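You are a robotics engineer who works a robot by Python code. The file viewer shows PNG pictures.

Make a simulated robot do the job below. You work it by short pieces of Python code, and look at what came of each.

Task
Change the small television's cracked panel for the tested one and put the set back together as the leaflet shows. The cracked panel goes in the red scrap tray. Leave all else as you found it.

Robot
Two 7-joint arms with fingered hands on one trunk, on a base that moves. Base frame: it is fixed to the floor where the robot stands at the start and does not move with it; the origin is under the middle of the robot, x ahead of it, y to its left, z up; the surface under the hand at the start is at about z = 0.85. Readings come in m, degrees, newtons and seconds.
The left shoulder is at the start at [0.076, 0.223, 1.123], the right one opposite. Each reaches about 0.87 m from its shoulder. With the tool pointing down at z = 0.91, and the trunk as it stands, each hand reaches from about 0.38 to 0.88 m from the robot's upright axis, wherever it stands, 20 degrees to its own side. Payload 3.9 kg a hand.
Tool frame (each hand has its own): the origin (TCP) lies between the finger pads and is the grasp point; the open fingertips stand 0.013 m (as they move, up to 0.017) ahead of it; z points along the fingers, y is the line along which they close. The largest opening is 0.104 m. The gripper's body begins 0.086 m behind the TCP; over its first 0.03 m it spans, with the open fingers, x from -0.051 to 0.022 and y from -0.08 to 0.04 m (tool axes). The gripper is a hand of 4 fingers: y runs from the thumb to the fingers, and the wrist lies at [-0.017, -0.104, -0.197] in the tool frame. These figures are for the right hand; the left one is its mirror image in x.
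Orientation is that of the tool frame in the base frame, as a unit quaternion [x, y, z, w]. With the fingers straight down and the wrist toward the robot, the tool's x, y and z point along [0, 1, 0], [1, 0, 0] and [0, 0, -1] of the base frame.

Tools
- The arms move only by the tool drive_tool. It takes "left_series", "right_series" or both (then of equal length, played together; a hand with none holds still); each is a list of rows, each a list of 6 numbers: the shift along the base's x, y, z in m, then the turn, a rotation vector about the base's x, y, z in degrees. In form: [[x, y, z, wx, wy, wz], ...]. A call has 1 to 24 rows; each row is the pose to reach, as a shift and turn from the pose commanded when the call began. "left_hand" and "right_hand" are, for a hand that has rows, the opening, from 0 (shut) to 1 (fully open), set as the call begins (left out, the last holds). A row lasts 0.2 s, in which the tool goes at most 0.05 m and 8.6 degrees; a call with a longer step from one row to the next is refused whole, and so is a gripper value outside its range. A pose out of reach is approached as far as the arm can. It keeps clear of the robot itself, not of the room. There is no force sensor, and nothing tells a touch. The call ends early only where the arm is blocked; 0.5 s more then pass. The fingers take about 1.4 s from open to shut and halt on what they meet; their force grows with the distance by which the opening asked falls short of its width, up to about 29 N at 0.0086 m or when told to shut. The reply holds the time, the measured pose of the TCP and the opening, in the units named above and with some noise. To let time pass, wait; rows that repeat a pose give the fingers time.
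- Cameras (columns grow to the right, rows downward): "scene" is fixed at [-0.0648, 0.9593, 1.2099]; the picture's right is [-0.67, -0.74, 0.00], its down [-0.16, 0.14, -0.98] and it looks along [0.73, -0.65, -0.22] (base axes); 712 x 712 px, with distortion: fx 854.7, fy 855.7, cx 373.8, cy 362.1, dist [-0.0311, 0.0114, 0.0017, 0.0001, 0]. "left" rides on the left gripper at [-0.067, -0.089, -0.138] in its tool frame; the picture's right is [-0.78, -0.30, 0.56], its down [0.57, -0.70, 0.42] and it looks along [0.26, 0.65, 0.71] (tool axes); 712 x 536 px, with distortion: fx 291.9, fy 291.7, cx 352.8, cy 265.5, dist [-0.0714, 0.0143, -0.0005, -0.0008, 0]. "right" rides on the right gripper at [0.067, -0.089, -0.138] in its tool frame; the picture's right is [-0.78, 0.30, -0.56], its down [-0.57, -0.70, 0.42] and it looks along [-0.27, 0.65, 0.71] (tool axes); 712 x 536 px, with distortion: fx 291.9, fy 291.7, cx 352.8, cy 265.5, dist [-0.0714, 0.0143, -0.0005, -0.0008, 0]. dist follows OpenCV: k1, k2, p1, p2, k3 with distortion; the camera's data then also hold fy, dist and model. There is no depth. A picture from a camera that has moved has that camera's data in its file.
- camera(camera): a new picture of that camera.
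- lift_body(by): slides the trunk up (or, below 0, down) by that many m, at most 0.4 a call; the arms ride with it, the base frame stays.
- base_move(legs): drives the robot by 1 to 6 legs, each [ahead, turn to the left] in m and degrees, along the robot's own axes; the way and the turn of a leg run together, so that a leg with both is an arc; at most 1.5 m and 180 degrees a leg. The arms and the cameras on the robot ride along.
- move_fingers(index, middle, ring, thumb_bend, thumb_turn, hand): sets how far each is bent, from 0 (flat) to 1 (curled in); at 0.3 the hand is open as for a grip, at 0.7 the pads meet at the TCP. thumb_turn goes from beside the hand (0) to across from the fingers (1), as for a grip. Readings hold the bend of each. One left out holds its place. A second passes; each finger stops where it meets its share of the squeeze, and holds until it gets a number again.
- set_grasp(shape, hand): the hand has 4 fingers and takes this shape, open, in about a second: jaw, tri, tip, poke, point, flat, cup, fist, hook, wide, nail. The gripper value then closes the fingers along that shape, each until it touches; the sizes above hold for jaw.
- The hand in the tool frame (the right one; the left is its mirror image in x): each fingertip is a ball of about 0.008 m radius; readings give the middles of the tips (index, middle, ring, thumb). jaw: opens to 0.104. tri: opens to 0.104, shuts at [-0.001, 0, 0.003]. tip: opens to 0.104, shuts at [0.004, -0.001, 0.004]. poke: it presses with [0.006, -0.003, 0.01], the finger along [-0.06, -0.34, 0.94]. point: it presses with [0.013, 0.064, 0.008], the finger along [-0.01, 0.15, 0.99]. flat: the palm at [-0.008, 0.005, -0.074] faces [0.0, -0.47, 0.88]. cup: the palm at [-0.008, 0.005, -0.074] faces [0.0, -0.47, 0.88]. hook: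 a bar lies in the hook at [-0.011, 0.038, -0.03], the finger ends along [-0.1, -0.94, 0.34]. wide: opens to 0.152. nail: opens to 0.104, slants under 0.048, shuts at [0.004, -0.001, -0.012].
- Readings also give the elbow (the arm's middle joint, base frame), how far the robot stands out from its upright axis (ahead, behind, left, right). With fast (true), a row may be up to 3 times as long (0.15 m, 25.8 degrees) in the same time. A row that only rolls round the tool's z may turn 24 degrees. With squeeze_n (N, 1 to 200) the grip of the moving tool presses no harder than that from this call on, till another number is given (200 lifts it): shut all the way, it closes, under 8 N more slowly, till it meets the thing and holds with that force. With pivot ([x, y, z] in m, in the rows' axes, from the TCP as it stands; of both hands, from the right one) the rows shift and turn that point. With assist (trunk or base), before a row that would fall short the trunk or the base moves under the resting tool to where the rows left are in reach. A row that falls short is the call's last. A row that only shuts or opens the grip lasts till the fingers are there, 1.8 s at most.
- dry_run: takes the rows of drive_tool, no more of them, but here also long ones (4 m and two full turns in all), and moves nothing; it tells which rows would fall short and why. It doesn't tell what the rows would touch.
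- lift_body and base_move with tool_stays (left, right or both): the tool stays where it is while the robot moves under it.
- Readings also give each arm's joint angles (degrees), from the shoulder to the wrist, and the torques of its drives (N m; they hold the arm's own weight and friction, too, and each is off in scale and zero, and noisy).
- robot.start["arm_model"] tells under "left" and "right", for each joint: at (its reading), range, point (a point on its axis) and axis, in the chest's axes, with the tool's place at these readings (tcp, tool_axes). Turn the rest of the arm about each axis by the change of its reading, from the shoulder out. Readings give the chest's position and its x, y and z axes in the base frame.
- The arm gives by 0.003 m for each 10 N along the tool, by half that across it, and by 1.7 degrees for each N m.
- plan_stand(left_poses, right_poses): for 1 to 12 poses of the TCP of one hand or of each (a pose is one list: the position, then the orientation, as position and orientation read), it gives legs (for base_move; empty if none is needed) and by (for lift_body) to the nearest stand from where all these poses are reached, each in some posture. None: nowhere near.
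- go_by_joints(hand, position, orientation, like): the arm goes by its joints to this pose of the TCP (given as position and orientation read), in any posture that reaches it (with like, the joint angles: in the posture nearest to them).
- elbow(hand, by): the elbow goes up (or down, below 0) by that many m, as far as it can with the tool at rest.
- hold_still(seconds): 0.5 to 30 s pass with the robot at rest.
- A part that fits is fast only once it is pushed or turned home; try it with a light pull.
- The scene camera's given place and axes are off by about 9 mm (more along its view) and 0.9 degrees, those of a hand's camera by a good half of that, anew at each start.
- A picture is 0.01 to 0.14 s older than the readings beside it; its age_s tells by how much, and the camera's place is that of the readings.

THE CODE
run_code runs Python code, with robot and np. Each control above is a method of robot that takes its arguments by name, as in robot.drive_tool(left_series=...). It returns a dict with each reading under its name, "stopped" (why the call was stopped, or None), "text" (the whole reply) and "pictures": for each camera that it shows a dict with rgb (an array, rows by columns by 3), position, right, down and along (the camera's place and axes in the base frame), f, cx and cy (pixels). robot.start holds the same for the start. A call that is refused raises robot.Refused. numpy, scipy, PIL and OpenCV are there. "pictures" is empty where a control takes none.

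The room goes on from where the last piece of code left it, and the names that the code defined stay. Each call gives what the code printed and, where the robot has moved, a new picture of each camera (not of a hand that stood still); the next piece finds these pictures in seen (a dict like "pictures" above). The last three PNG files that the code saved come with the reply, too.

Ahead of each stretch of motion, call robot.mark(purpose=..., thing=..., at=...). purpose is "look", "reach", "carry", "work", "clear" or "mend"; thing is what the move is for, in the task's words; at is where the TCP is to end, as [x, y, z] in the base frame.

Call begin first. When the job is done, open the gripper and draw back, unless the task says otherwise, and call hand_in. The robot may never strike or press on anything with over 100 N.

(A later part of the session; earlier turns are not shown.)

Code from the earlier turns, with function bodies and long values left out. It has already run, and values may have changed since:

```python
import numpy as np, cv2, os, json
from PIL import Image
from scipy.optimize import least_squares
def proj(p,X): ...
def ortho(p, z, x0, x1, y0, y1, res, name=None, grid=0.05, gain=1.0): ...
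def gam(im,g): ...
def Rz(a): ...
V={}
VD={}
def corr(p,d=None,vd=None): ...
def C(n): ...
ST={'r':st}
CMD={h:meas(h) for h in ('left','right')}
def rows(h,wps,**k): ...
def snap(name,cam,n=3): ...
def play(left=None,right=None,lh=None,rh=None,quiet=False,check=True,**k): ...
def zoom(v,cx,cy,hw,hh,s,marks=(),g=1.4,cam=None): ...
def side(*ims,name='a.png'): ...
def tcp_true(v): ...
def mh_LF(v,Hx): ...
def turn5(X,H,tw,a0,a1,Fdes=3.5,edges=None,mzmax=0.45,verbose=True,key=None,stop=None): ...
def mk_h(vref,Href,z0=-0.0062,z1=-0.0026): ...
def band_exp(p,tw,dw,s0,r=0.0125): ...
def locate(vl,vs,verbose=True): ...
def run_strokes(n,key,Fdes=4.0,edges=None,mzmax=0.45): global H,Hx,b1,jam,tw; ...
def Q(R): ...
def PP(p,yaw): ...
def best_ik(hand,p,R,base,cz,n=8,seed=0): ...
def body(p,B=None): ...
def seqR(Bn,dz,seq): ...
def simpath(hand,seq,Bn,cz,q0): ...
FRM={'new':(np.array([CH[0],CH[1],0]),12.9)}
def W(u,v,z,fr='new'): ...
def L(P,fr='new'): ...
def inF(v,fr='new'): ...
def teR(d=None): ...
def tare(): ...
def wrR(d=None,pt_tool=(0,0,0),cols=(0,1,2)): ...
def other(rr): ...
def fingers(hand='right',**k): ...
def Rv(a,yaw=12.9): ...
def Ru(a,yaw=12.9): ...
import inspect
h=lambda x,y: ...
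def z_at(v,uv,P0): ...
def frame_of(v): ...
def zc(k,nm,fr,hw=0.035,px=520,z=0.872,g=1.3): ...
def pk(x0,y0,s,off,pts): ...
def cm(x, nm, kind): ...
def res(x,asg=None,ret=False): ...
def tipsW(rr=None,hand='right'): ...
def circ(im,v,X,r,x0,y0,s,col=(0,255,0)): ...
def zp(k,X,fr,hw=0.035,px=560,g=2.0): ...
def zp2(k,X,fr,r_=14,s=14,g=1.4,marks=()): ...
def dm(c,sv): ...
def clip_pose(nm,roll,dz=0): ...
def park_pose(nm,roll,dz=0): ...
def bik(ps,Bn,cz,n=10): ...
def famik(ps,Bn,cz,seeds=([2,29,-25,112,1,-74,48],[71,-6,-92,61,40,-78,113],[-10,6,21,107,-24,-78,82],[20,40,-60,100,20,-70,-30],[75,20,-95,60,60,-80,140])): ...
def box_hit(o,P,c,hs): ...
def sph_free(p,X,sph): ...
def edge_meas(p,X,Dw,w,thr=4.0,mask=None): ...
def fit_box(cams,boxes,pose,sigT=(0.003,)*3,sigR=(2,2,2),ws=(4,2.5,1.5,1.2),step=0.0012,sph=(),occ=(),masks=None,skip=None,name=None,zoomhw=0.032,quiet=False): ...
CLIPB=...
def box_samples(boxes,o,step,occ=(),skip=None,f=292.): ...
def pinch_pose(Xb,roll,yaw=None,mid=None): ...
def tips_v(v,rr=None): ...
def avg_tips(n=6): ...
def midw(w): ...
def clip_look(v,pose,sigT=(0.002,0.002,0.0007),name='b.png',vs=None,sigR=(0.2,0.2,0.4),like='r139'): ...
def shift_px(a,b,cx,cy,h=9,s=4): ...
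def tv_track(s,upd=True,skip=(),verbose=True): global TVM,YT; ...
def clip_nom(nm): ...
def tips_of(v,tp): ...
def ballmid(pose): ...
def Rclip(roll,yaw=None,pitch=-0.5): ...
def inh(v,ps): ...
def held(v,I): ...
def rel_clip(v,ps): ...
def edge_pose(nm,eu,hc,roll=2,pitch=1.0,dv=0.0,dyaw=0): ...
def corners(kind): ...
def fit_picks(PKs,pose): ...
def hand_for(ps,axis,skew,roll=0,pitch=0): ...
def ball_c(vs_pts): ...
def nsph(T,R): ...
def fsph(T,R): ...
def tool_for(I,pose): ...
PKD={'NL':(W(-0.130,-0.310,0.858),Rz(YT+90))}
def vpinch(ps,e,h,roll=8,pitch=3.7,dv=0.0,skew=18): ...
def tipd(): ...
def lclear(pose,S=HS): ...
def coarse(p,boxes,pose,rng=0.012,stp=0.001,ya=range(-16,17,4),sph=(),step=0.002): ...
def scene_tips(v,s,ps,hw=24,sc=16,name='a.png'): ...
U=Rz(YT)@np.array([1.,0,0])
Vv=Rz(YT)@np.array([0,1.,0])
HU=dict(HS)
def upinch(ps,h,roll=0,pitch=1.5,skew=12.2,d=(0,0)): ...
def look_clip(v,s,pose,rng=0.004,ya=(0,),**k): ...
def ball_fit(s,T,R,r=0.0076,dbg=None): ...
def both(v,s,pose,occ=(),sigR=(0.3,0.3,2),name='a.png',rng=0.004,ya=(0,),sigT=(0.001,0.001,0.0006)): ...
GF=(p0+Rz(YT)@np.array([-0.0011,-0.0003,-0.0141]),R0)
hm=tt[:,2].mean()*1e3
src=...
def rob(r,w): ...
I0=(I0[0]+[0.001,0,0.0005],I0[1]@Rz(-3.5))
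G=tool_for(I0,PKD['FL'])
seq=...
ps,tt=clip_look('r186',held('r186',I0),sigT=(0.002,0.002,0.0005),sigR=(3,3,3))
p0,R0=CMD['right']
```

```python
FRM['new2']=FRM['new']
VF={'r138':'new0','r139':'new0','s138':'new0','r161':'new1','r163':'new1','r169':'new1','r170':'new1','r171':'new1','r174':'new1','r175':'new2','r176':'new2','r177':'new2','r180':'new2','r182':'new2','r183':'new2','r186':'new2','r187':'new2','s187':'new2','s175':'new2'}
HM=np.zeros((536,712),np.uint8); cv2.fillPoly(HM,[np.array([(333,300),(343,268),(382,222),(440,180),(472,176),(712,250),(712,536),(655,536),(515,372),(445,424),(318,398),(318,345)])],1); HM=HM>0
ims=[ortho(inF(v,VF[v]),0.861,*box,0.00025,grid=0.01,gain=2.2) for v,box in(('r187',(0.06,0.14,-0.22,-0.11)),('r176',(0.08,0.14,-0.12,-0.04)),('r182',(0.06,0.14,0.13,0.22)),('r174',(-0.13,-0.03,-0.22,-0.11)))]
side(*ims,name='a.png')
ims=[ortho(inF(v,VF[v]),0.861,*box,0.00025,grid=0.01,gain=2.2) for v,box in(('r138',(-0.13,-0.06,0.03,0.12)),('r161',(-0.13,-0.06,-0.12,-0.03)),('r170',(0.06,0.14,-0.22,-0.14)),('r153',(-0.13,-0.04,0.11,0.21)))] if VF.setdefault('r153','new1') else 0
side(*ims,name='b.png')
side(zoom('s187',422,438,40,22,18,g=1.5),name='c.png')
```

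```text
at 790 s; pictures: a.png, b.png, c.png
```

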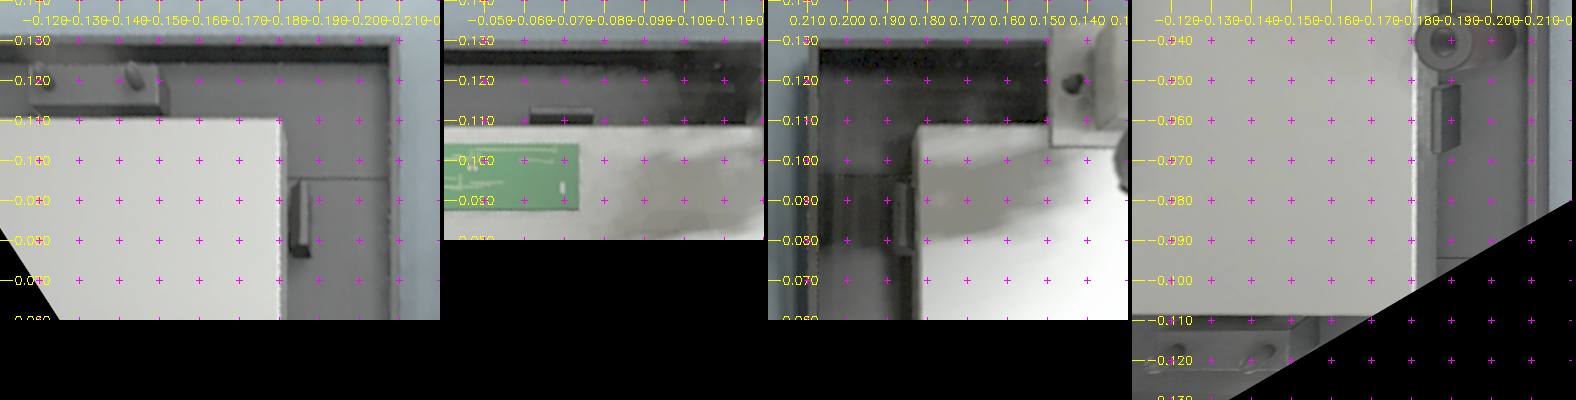

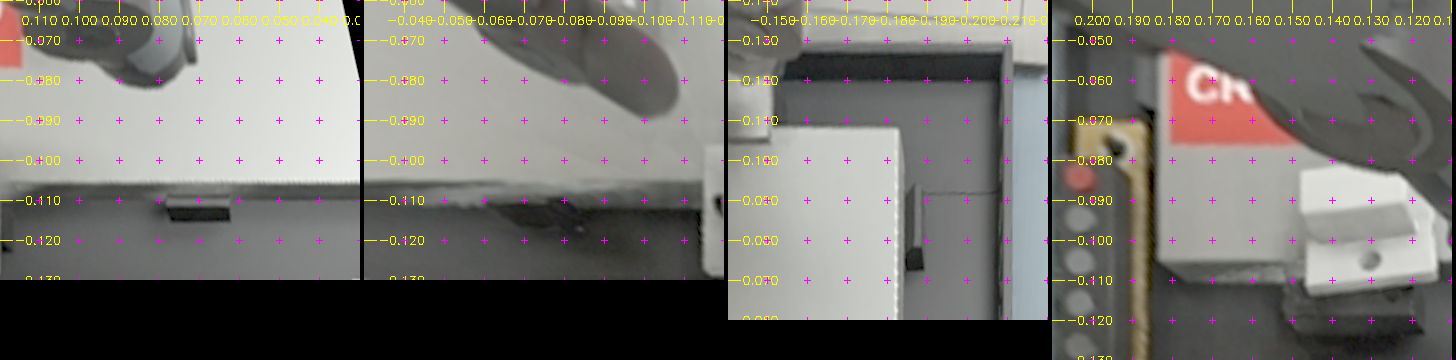

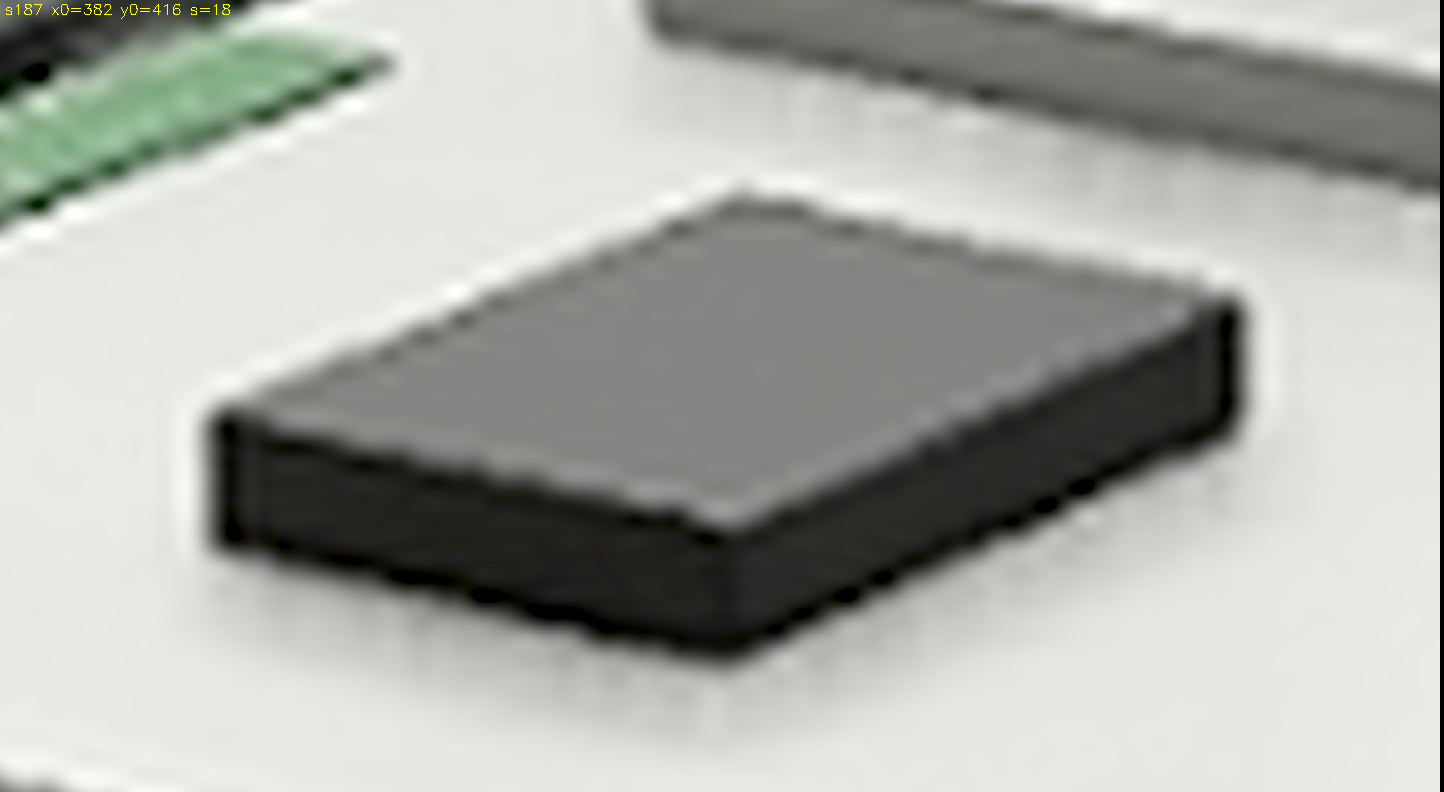

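```python
import inspect
snap('s188','scene',4); snap('r188','right',4); snap('l188','left',2)
Image.fromarray(cv2.resize(V['s188']['rgb'],None,fx=2,fy=2,interpolation=cv2.INTER_CUBIC)).save('a.png')
Image.fromarray(cv2.resize(gam(V['r188']['rgb'],1.2),None,fx=2,fy=2,interpolation=cv2.INTER_CUBIC)).save('b.png')
Image.fromarray(cv2.resize(gam(V['l188']['rgb'],1.2),None,fx=2,fy=2,interpolation=cv2.INTER_CUBIC)).save('c.png')
print(VF if 'VF' in globals() else None)
print(ST['r']['text'])
```

```text
{'r138': 'new0', 'r139': 'new0', 's138': 'new0', 'r161': 'new1', 'r163': 'new1', 'r169': 'new1', 'r170': 'new1', 'r171': 'new1', 'r174': 'new1', 'r175': 'new2', 'r176': 'new2', 'r177': 'new2', 'r180': 'new2', 'r182': 'new2', 'r183': 'new2', 'r186': 'new2', 'r187': 'new2', 's187': 'new2', 's175': 'new2', 'r153': 'new1'}
time_s: 789.5
left_position: [0.3498, 0.8491, 1.3036]
left_orientation: [0.688, 0.298, 0.567, -0.341]
left_width: 0.0142
left_shape: fingers
left_bend: [0.99, 1.0, 1.0, 1.0, 0.99]
left_fingertips: [[-0.0076, -0.0032, -0.0549], [0.0105, -0.0093, -0.0549], [0.0299, -0.0088, -0.0599], [-0.0058, -0.0123, -0.027]]
left_joint angles: [119.3, 143.7, -120.8, 116.0, -42.7, 20.6, 39.1]
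left_joint torques: [4.23, -5.64, 9.49, 0.01, 0.94, -0.64, 0.08]
left_elbow: [-0.1318, 0.5816, 1.2927]
right_position: [0.8174, -0.0806, 0.9169]
right_orientation: [0.727, 0.686, 0.013, 0.009]
right_width: 0.0337
right_shape: tip
right_bend: [0.58, 0.93, 0.95, 0.57, 1.0]
right_fingertips: [[0.0091, 0.023, 0.0038], [-0.0112, -0.0044, -0.046], [-0.0296, -0.0079, -0.0551], [0.0006, -0.0254, 0.0029]]
right_joint angles: [-9.3, 83.9, -19.6, 103.0, 36.0, -41.5, 70.4]
right_joint torques: [8.73, 14.38, 10.22, -0.31, -1.03, 0.39, -0.07]
right_elbow: [0.4172, -0.246, 1.2324]
right joints allow a turn about the tool's z of: [140.0, -20.0]
trunk travel left (down, up): [-0.725, 0.215]
robot x, y, heading: [0.1183, 0.1687, 27.3]
stands out: [0.56, 0.241, 0.591, 0.605]
chest position: [0.1163, 0.1727, 1.2724]
chest axes: [[0.889, 0.458, -0.0001], [-0.458, 0.889, -0.0004], [-0.0001, 0.0004, 1.0]]
at 790 s; pictures: a.png, b.png, c.png
```

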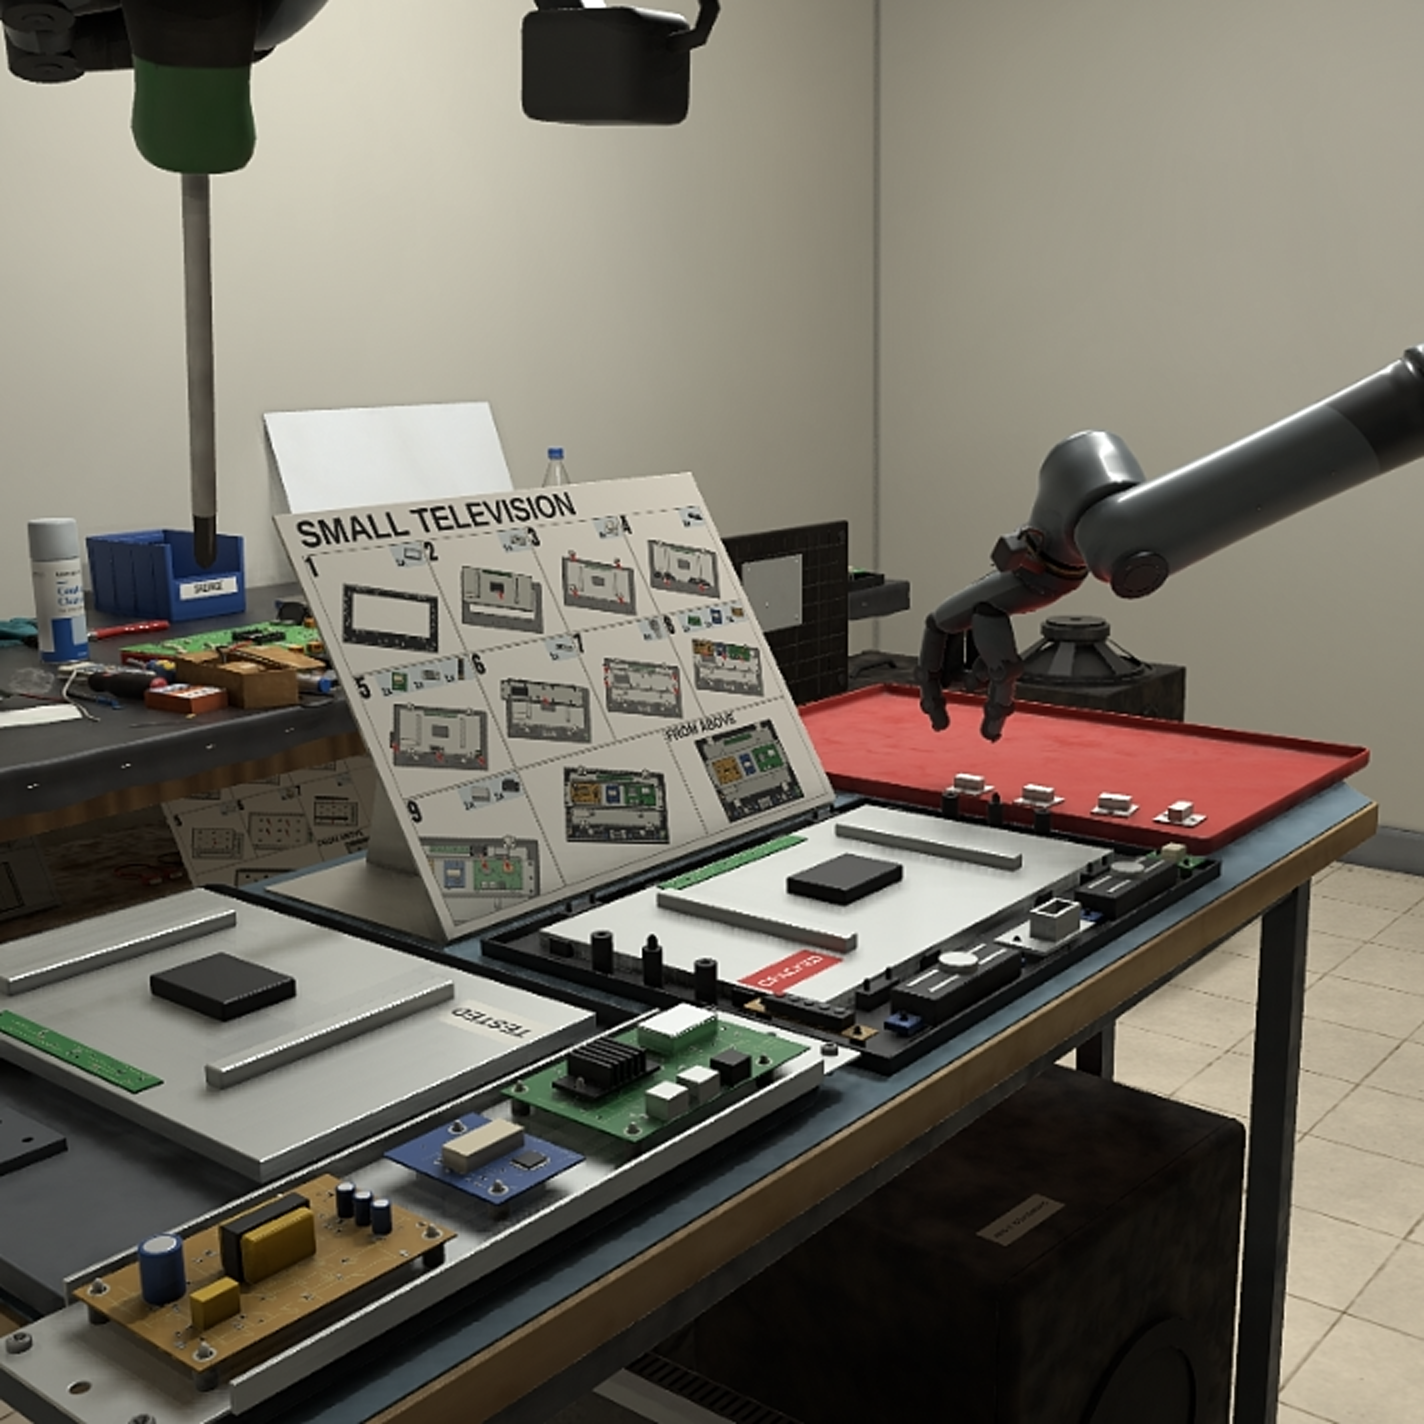

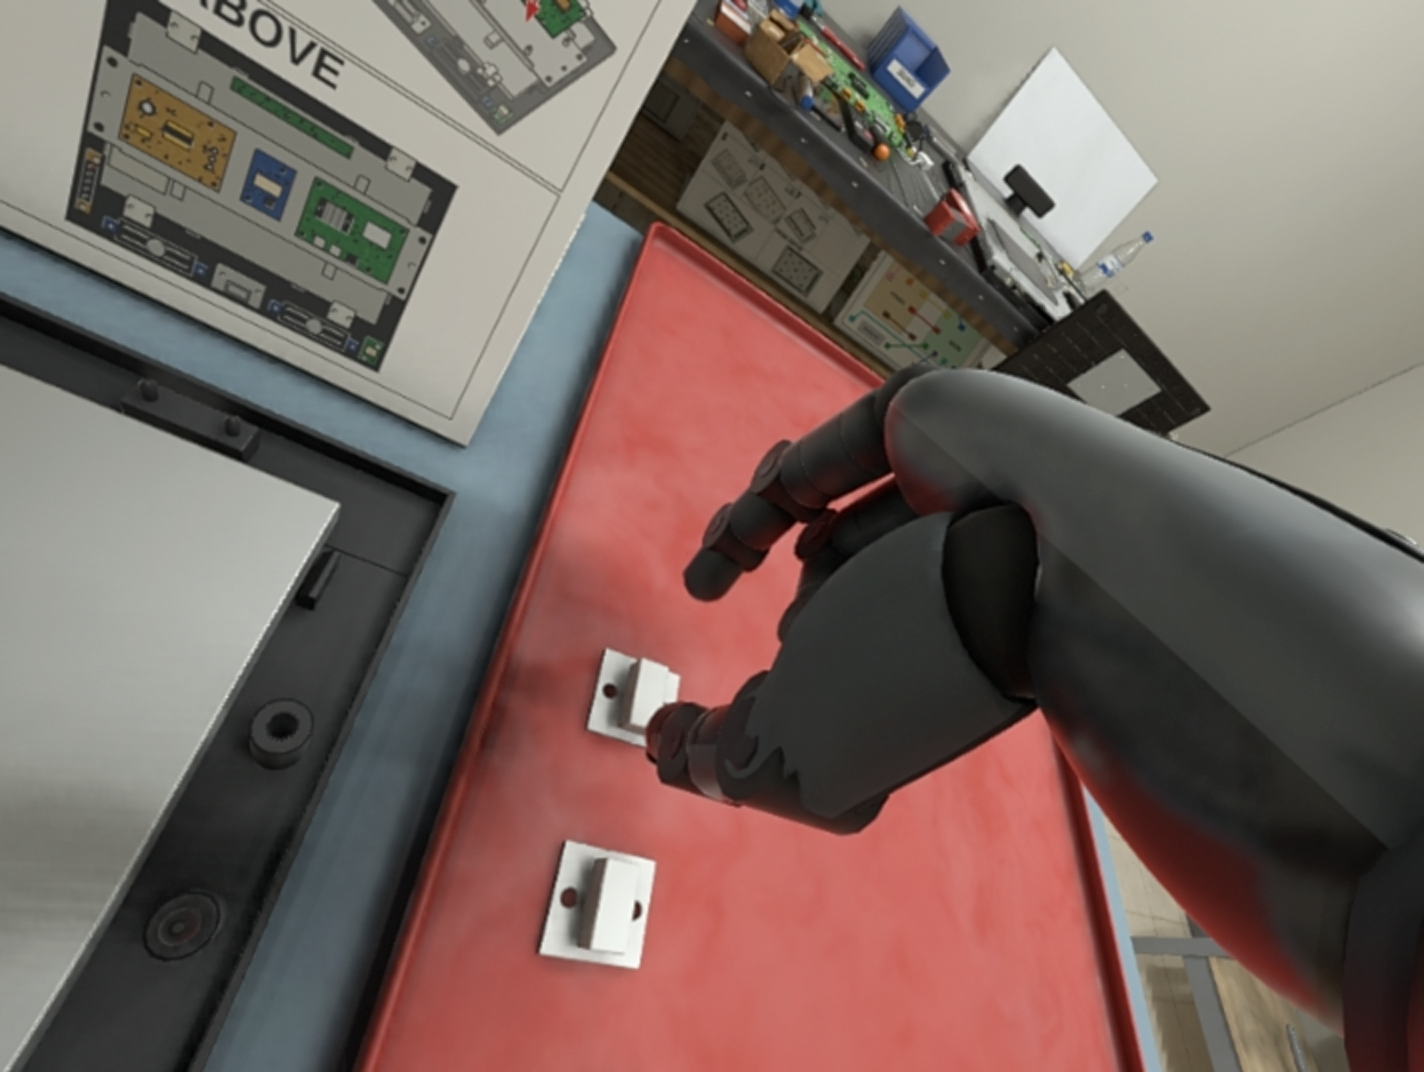

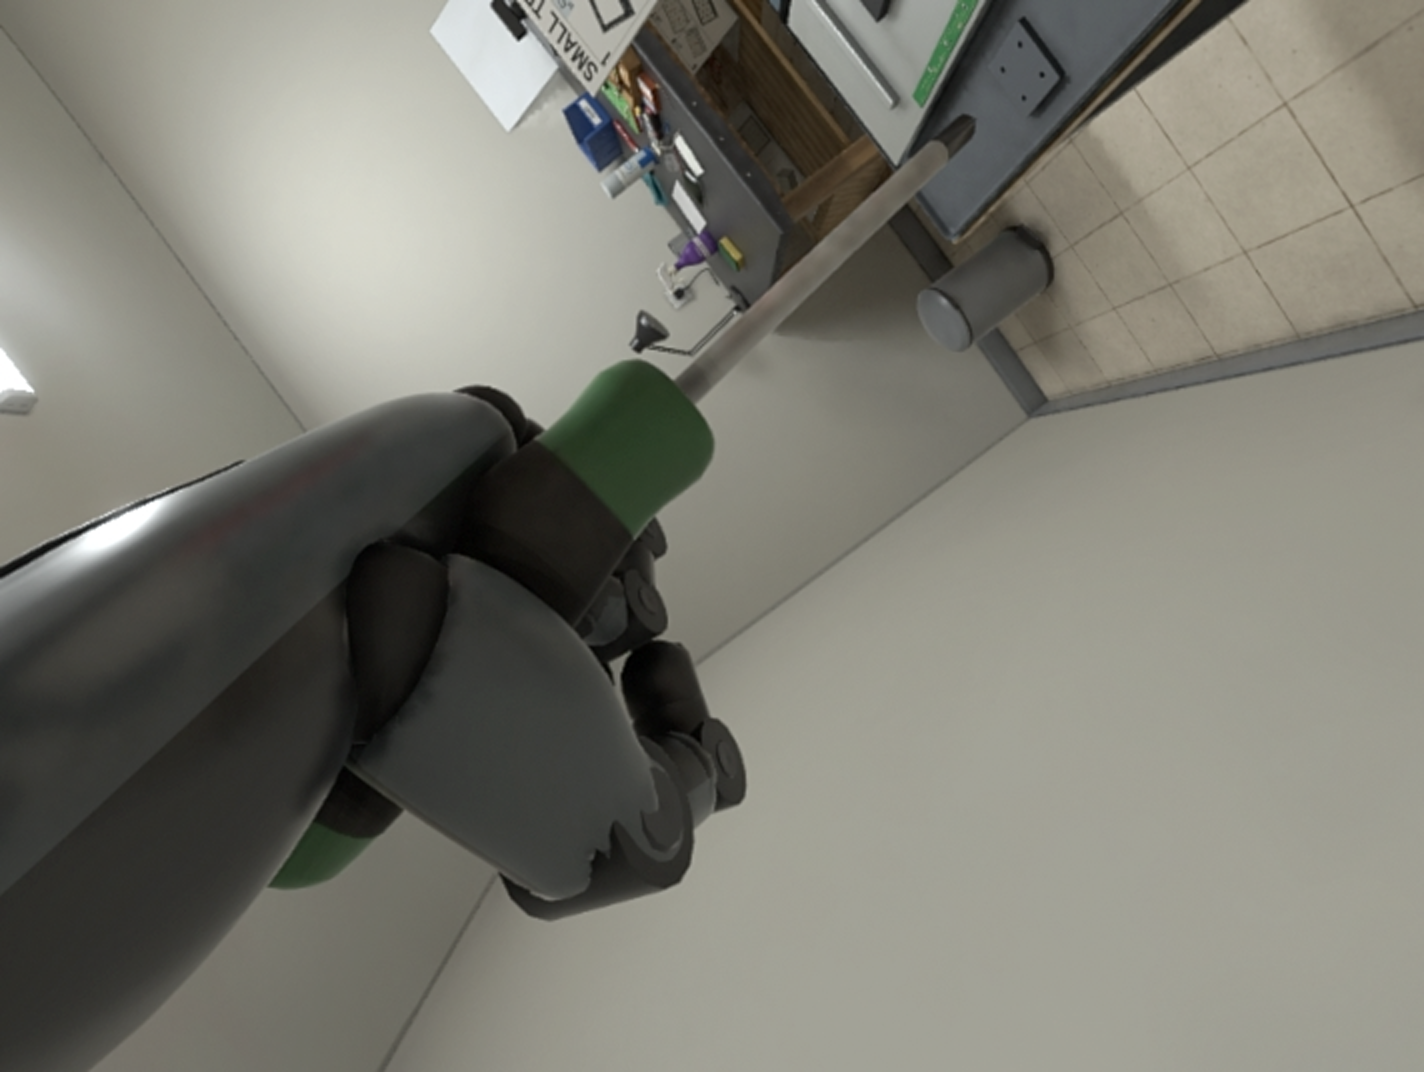

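```python
print(CLIPB, HM.shape, HM.dtype, HM.mean())
print([ (k,V[k]['cam']) for k in V if V[k]['cam']=='right' and k[1:].isdigit() and int(k[1:])>=135])
for k in VF:
    p=inF(k,VF[k]); print(k,np.round(p['position'],3),np.round(proj(p,np.array([0,0,0.87])),0))
```

```text
[(array([ 0.     ,  0.     , -0.00125]), array([0.015  , 0.016  , 0.00125])), (array([0.   , 0.   , 0.005]), array([0.012 , 0.0055, 0.005 ]))] (536, 712) bool 0.23220537061881602
[('r135', 'right'), ('r136', 'right'), ('r137', 'right'), ('r138', 'right'), ('r139', 'right'), ('r140', 'right'), ('r141', 'right'), ('r142', 'right'), ('r143', 'right'), ('r144', 'right'), ('r145', 'right'), ('r146', 'right'), ('r147', 'right'), ('r148', 'right'), ('r149', 'right'), ('r150', 'right'), ('r151', 'right'), ('r152', 'right'), ('r153', 'right'), ('r154', 'right'), ('r155', 'right'), ('r156', 'right'), ('r157', 'right'), ('r158', 'right'), ('r159', 'right'), ('r160', 'right'), ('r161', 'right'), ('r162', 'right'), ('r163', 'right'), ('r164', 'right'), ('r165', 'right'), ('r166', 'right'), ('r167', 'right'), ('r168', 'right'), ('r169', 'right'), ('r170', 'right'), ('r171', 'right'), ('r172', 'right'), ('r173', 'right'), ('r174', 'right'), ('r175', 'right'), ('r176', 'right'), ('r177', 'right'), ('r178', 'right'), ('r179', 'right'), ('r180', 'right'), ('r181', 'right'), ('r182', 'right'), ('r183', 'right'), ('r184', 'right'), ('r185', 'right'), ('r186', 'right'), ('r187', 'right'), ('r188', 'right')]
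r138 [-0.189  0.054  1.044] [354. 642.]
r139 [-0.204  0.072  1.012] [435. 606.]
s138 [-0.587  0.925  1.22 ] [413. 438.]
r161 [-0.204 -0.2    1.006] [412. 238.]
r163 [-0.206 -0.19   0.996] [429. 231.]
r169 [-0.161 -0.37   1.011] [377. 140.]
r170 [-0.005 -0.198  0.991] [222.  75.]
r171 [-0.007 -0.198  0.982] [233.  69.]
r174 [-0.037 -0.255  0.995] [318.  91.]
r175 [-0.039 -0.259  0.995] [334. 103.]
r176 [ 0.047 -0.06   1.019] [-725.  876.]
r177 [ 0.047 -0.06   1.006] [-1392.  1229.]
r180 [-0.054 -0.22   1.   ] [-56574. -15657.]
r182 [0.047 0.211 1.018] [495. 586.]
r183 [0.048 0.209 1.004] [516. 597.]
r186 [ 0.013 -0.218  0.999] [-10000. -10000.]
r187 [ 0.012 -0.206  1.045] [-125726.    1965.]
s187 [-0.625  0.897  1.22 ] [423. 439.]
s175 [-0.625  0.897  1.22 ] [423. 439.]
r153 [-0.203  0.066  1.037] [445. 612.]
at 790 s; pictures: none, as the robot has not moved
```

```python
def panel_boxes(q):
    # origin: panel top centre ; q: dict
    return [(np.array([0,0,-q['th']/2]),np.array([q['a'],q['b'],q['th']/2])),
            (np.array([q['bu0'],q['bv0'],q['bh']/2]),np.array([q['bu'],q['bv'],q['bh']/2])),
            (np.array([q['ru0'],q['rv'],q['rh']/2]),np.array([q['ru'],q['rw'],q['rh']/2])),
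            (np.array([q['ru0'],-q['rv'],q['rh']/2]),np.array([q['ru'],q['rw'],q['rh']/2]))]
PQ=dict(a=0.108,b=0.182,th=0.010,bu0=0,bv0=0,bu=0.025,bv=0.035,bh=0.010,ru0=0,rv=0.095,ru=0.075,rw=0.005,rh=0.008)
def overlay(p,boxes,pose,s=2,crop=None,step=0.003):
    pp,RR=pose; S,_,_=box_samples(boxes,RR.T@(p['position']-pp),step,(),None); uv=proj(p,pp+S@RR.T)
    x0,y0,x1,y1=crop or (0,0,p['rgb'].shape[1],p['rgb'].shape[0])
    im=gam(cv2.resize(p['rgb'][y0:y1,x0:x1],None,fx=s,fy=s,interpolation=cv2.INTER_LANCZOS4),1.3).copy()
    for q in (uv-[x0,y0]+.5)*s:
        if abs(q[0])<1e4 and abs(q[1])<1e4: cv2.circle(im,(int(q[0]),int(q[1])),1,(255,0,0),-1)
    return im
ps=(np.array([0,0,0.864]),np.eye(3))
side(overlay(inF('r161','new1'),panel_boxes(PQ),ps,1.3),overlay(inF('r174','new1'),panel_boxes(PQ),ps,1.3),name='a.png')
side(overlay(inF('s187','new2'),panel_boxes(PQ),ps,5,(250,380,620,530)),name='b.png')
side(overlay(inF('r182','new2'),panel_boxes(PQ),ps,1.3),overlay(inF('r169','new1'),panel_boxes(PQ),ps,1.3),name='c.png')
```

```text
at 790 s; pictures: a.png, b.png, c.png
```

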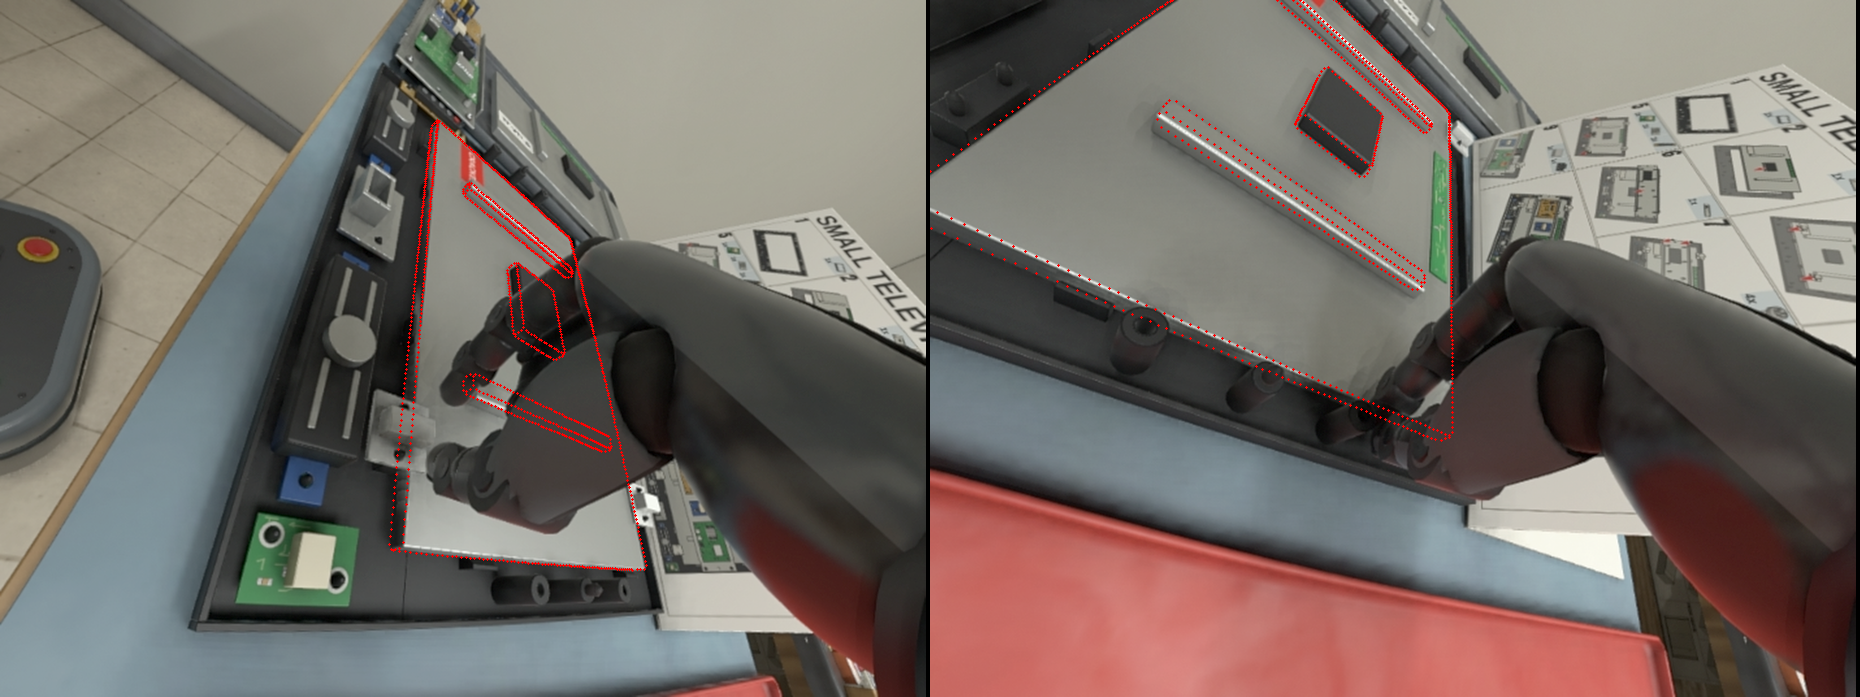

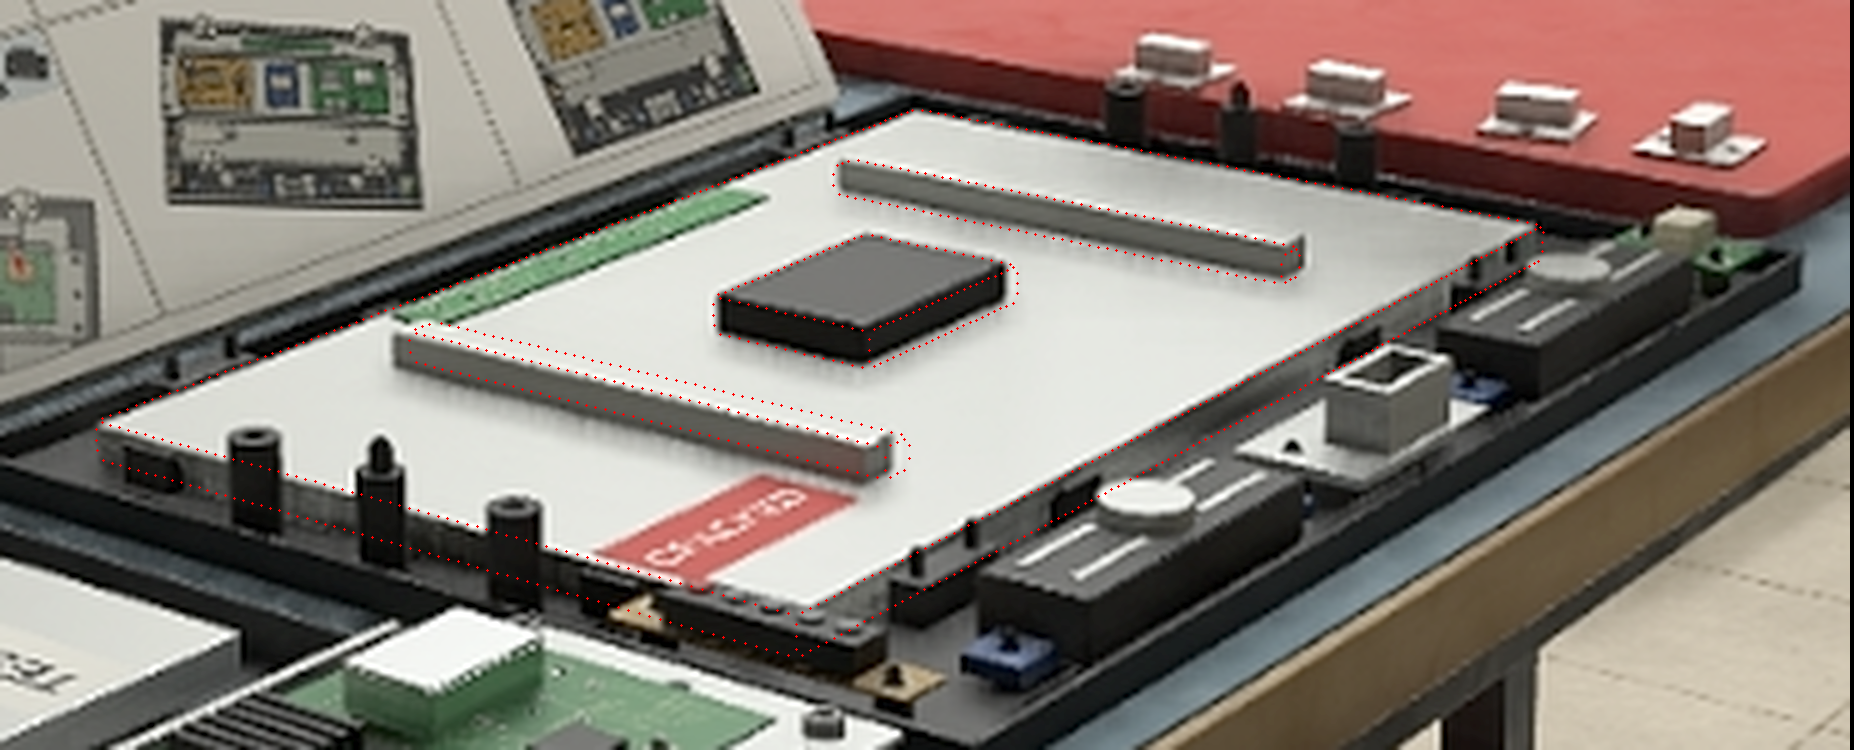

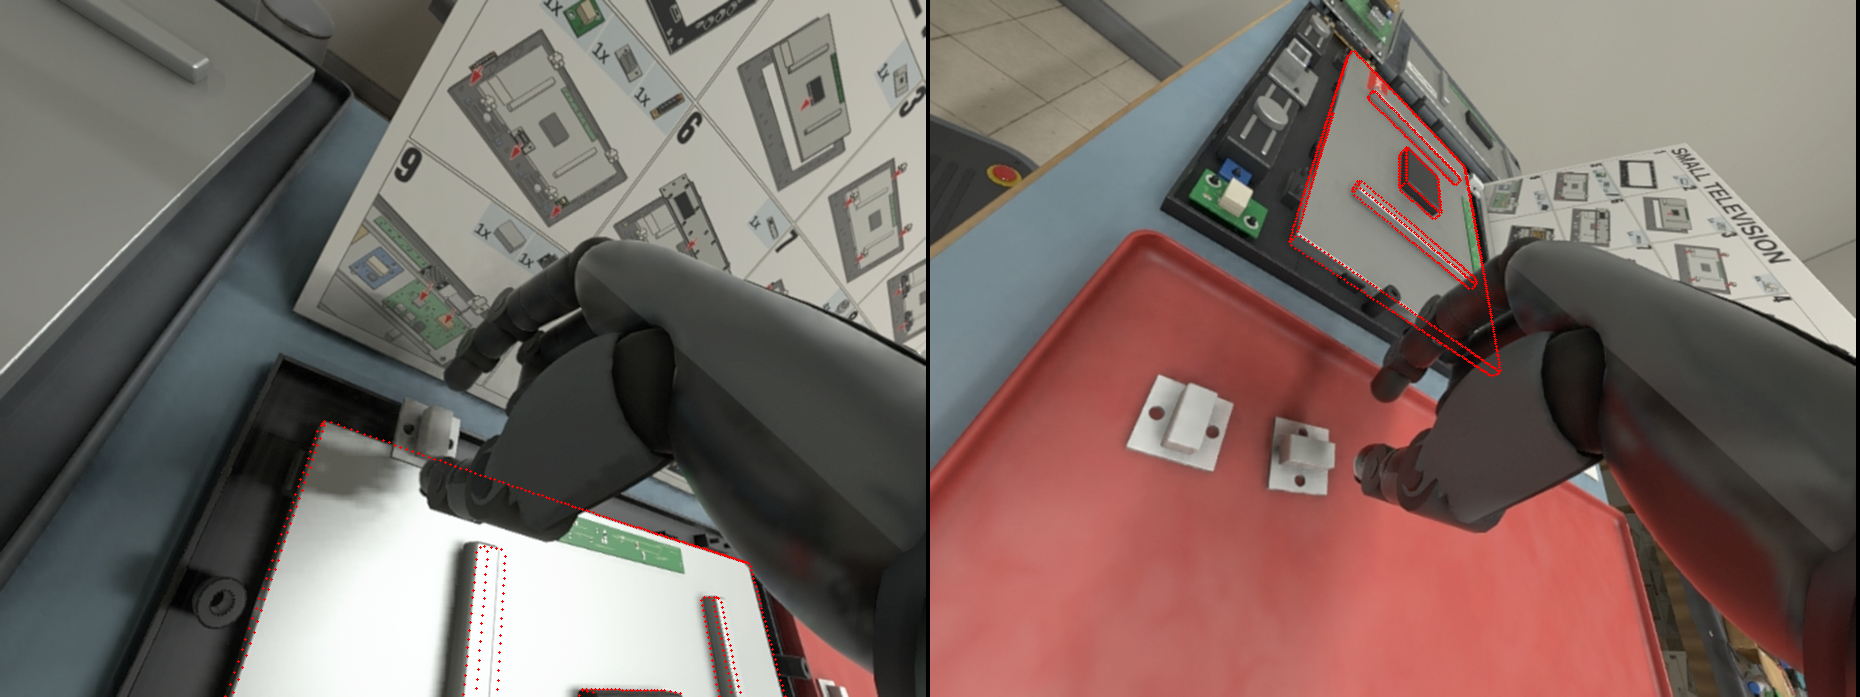

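```python
HMd=cv2.dilate(HM.astype(np.uint8),np.ones((25,25),np.uint8))>0
def pfit(views,q0,keys,pose0,ws=(4,2.5,1.5,1.2),sigV=(0.0006,0.1),sigP=(0.002,0.002,0.001,0.5),step=0.002,use=None):
    q=dict(q0); nk=len(keys); nv=len(views); x=np.r_[[q0[k] for k in keys],np.zeros(4),np.zeros(6*nv)]
    def unpack(x):
        q=dict(q0); q.update(zip(keys,x[:nk])); d=x[nk:nk+4]; pp=pose0[0]+d[:3]; RR=Rz(d[3])@pose0[1]
        cams=[corr(p,x[nk+4+6*j:nk+10+6*j]*np.r_[1,1,1,[np.pi/180]*3]) for j,(p,m) in enumerate(views)]
        return q,pp,RR,cams
    for w in ws:
        q,pp,RR,cams=unpack(x); B=panel_boxes(q); M=[]
        for j,p in enumerate(cams):
            S,Dv,ID=box_samples(B,RR.T@(p['position']-pp),step); 
            bi=np.array([i[0] for i in ID]); fr=np.array([(s-B[b][0])/B[b][1] for s,b in zip(S,bi)])
            k=np.ones(len(S),bool) if use is None else np.array([use(i) for i in ID]); S,Dv,bi,fr=S[k],Dv[k],bi[k],fr[k]
            uv=proj(p,pp+S@RR.T); k=(np.abs(uv)<2000).all(1); S,Dv,bi,fr=S[k],Dv[k],bi[k],fr[k]
            m,n,wt=edge_meas(p,pp+S@RR.T,Dv@RR.T,w,mask=views[j][1]); k=wt>0; M.append((bi[k],fr[k],m[k],n[k],wt[k]))
        def rr_(x):
            q,pp,RR,cams=unpack(x); B=panel_boxes(q); c=np.array([b[0] for b in B]); h=np.array([b[1] for b in B])
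            return [((proj(p,pp+(c[bi]+fr*h[bi])@RR.T)-m)*n).sum(1) for p,(bi,fr,m,n,wt) in zip(cams,M)]
        def res(x):
            return np.concatenate([rob(r/0.3,w)*np.sqrt(Mi[4]) for r,Mi in zip(rr_(x),M)]+[x[nk:nk+4]/np.array(sigP)*3,x[nk+4:]/np.tile([sigV[0]]*3+[sigV[1]]*3,nv)*3,(x[:nk]-[q0[k] for k in keys])/0.004*3])
        s_=least_squares(res,x,x_scale=np.r_[[0.001]*(nk+3),0.3,np.tile([0.001]*3+[0.2]*3,nv)],max_nfev=12); x=s_.x
    q,pp,RR,cams=unpack(x); sd=np.sqrt(np.diag(np.linalg.inv(s_.jac.T@s_.jac)))*3
    print({k:(round(q[k]*1e3,2),round(s*1e3,2)) for k,s in zip(keys,sd)}); print('pose',np.round(pp*1e3,2),round(x[nk+3],3),'sd',np.round(sd[nk:nk+3]*1e3,2),round(sd[nk+3],3)); print([(len(r),round(float(np.median(np.abs(r))),2)) for r in rr_(x)])
    return q,(pp,RR),cams
PQ.update(rv=0.099,ru=0.074,rh=0.007,rw=0.005,bh=0.009)
vs=[k for k in ['r138','r139','r153','r161','r169','r170','r174','r176','r182','r186','r187']]
views=[(inF(k,VF[k]),HMd) for k in vs]+[(inF('s187','new2'),None)]
import time; t0=time.time()
q1,ps1,cams1=pfit(views,PQ,['a','b','th','bu0','bv0','bu','bv','bh','ru0','rv','ru','rw','rh'],ps,ws=(4,2.5,1.5))
print(time.time()-t0)
side(overlay(cams1[-1],panel_boxes(q1),ps1,5,(250,380,620,530)),name='b.png')
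side(overlay(cams1[6],panel_boxes(q1),ps1,4,(100,0,450,250),step=0.004),name='a.png')
```

```text
{'a': (np.float64(107.12), np.float64(0.1)), 'b': (np.float64(181.83), np.float64(0.15)), 'th': (np.float64(10.29), np.float64(0.11)), 'bu0': (np.float64(0.19), np.float64(0.1)), 'bv0': (np.float64(-0.33), np.float64(0.14)), 'bu': (np.float64(23.58), np.float64(0.06)), 'bv': (np.float64(33.86), np.float64(0.13)), 'bh': (np.float64(11.42), np.float64(0.1)), 'ru0': (np.float64(0.5), np.float64(0.14)), 'rv': (np.float64(99.6), np.float64(0.11)), 'ru': (np.float64(74.7), np.float64(0.15)), 'rw': (np.float64(5.48), np.float64(0.04)), 'rh': (np.float64(9.01), np.float64(0.08))}
pose [7.8000e-01 6.2000e-01 8.6269e+02] -0.148 sd [0.23 0.21 0.26] 0.032
[(261, 0.2), (172, 0.13), (191, 0.14), (537, 0.21), (952, 0.25), (722, 0.16), (887, 0.18), (190, 0.17), (300, 0.18), (132, 0.27), (113, 0.07), (1427, 0.18)]
6.1950812339782715
at 790 s; pictures: b.png, a.png
```

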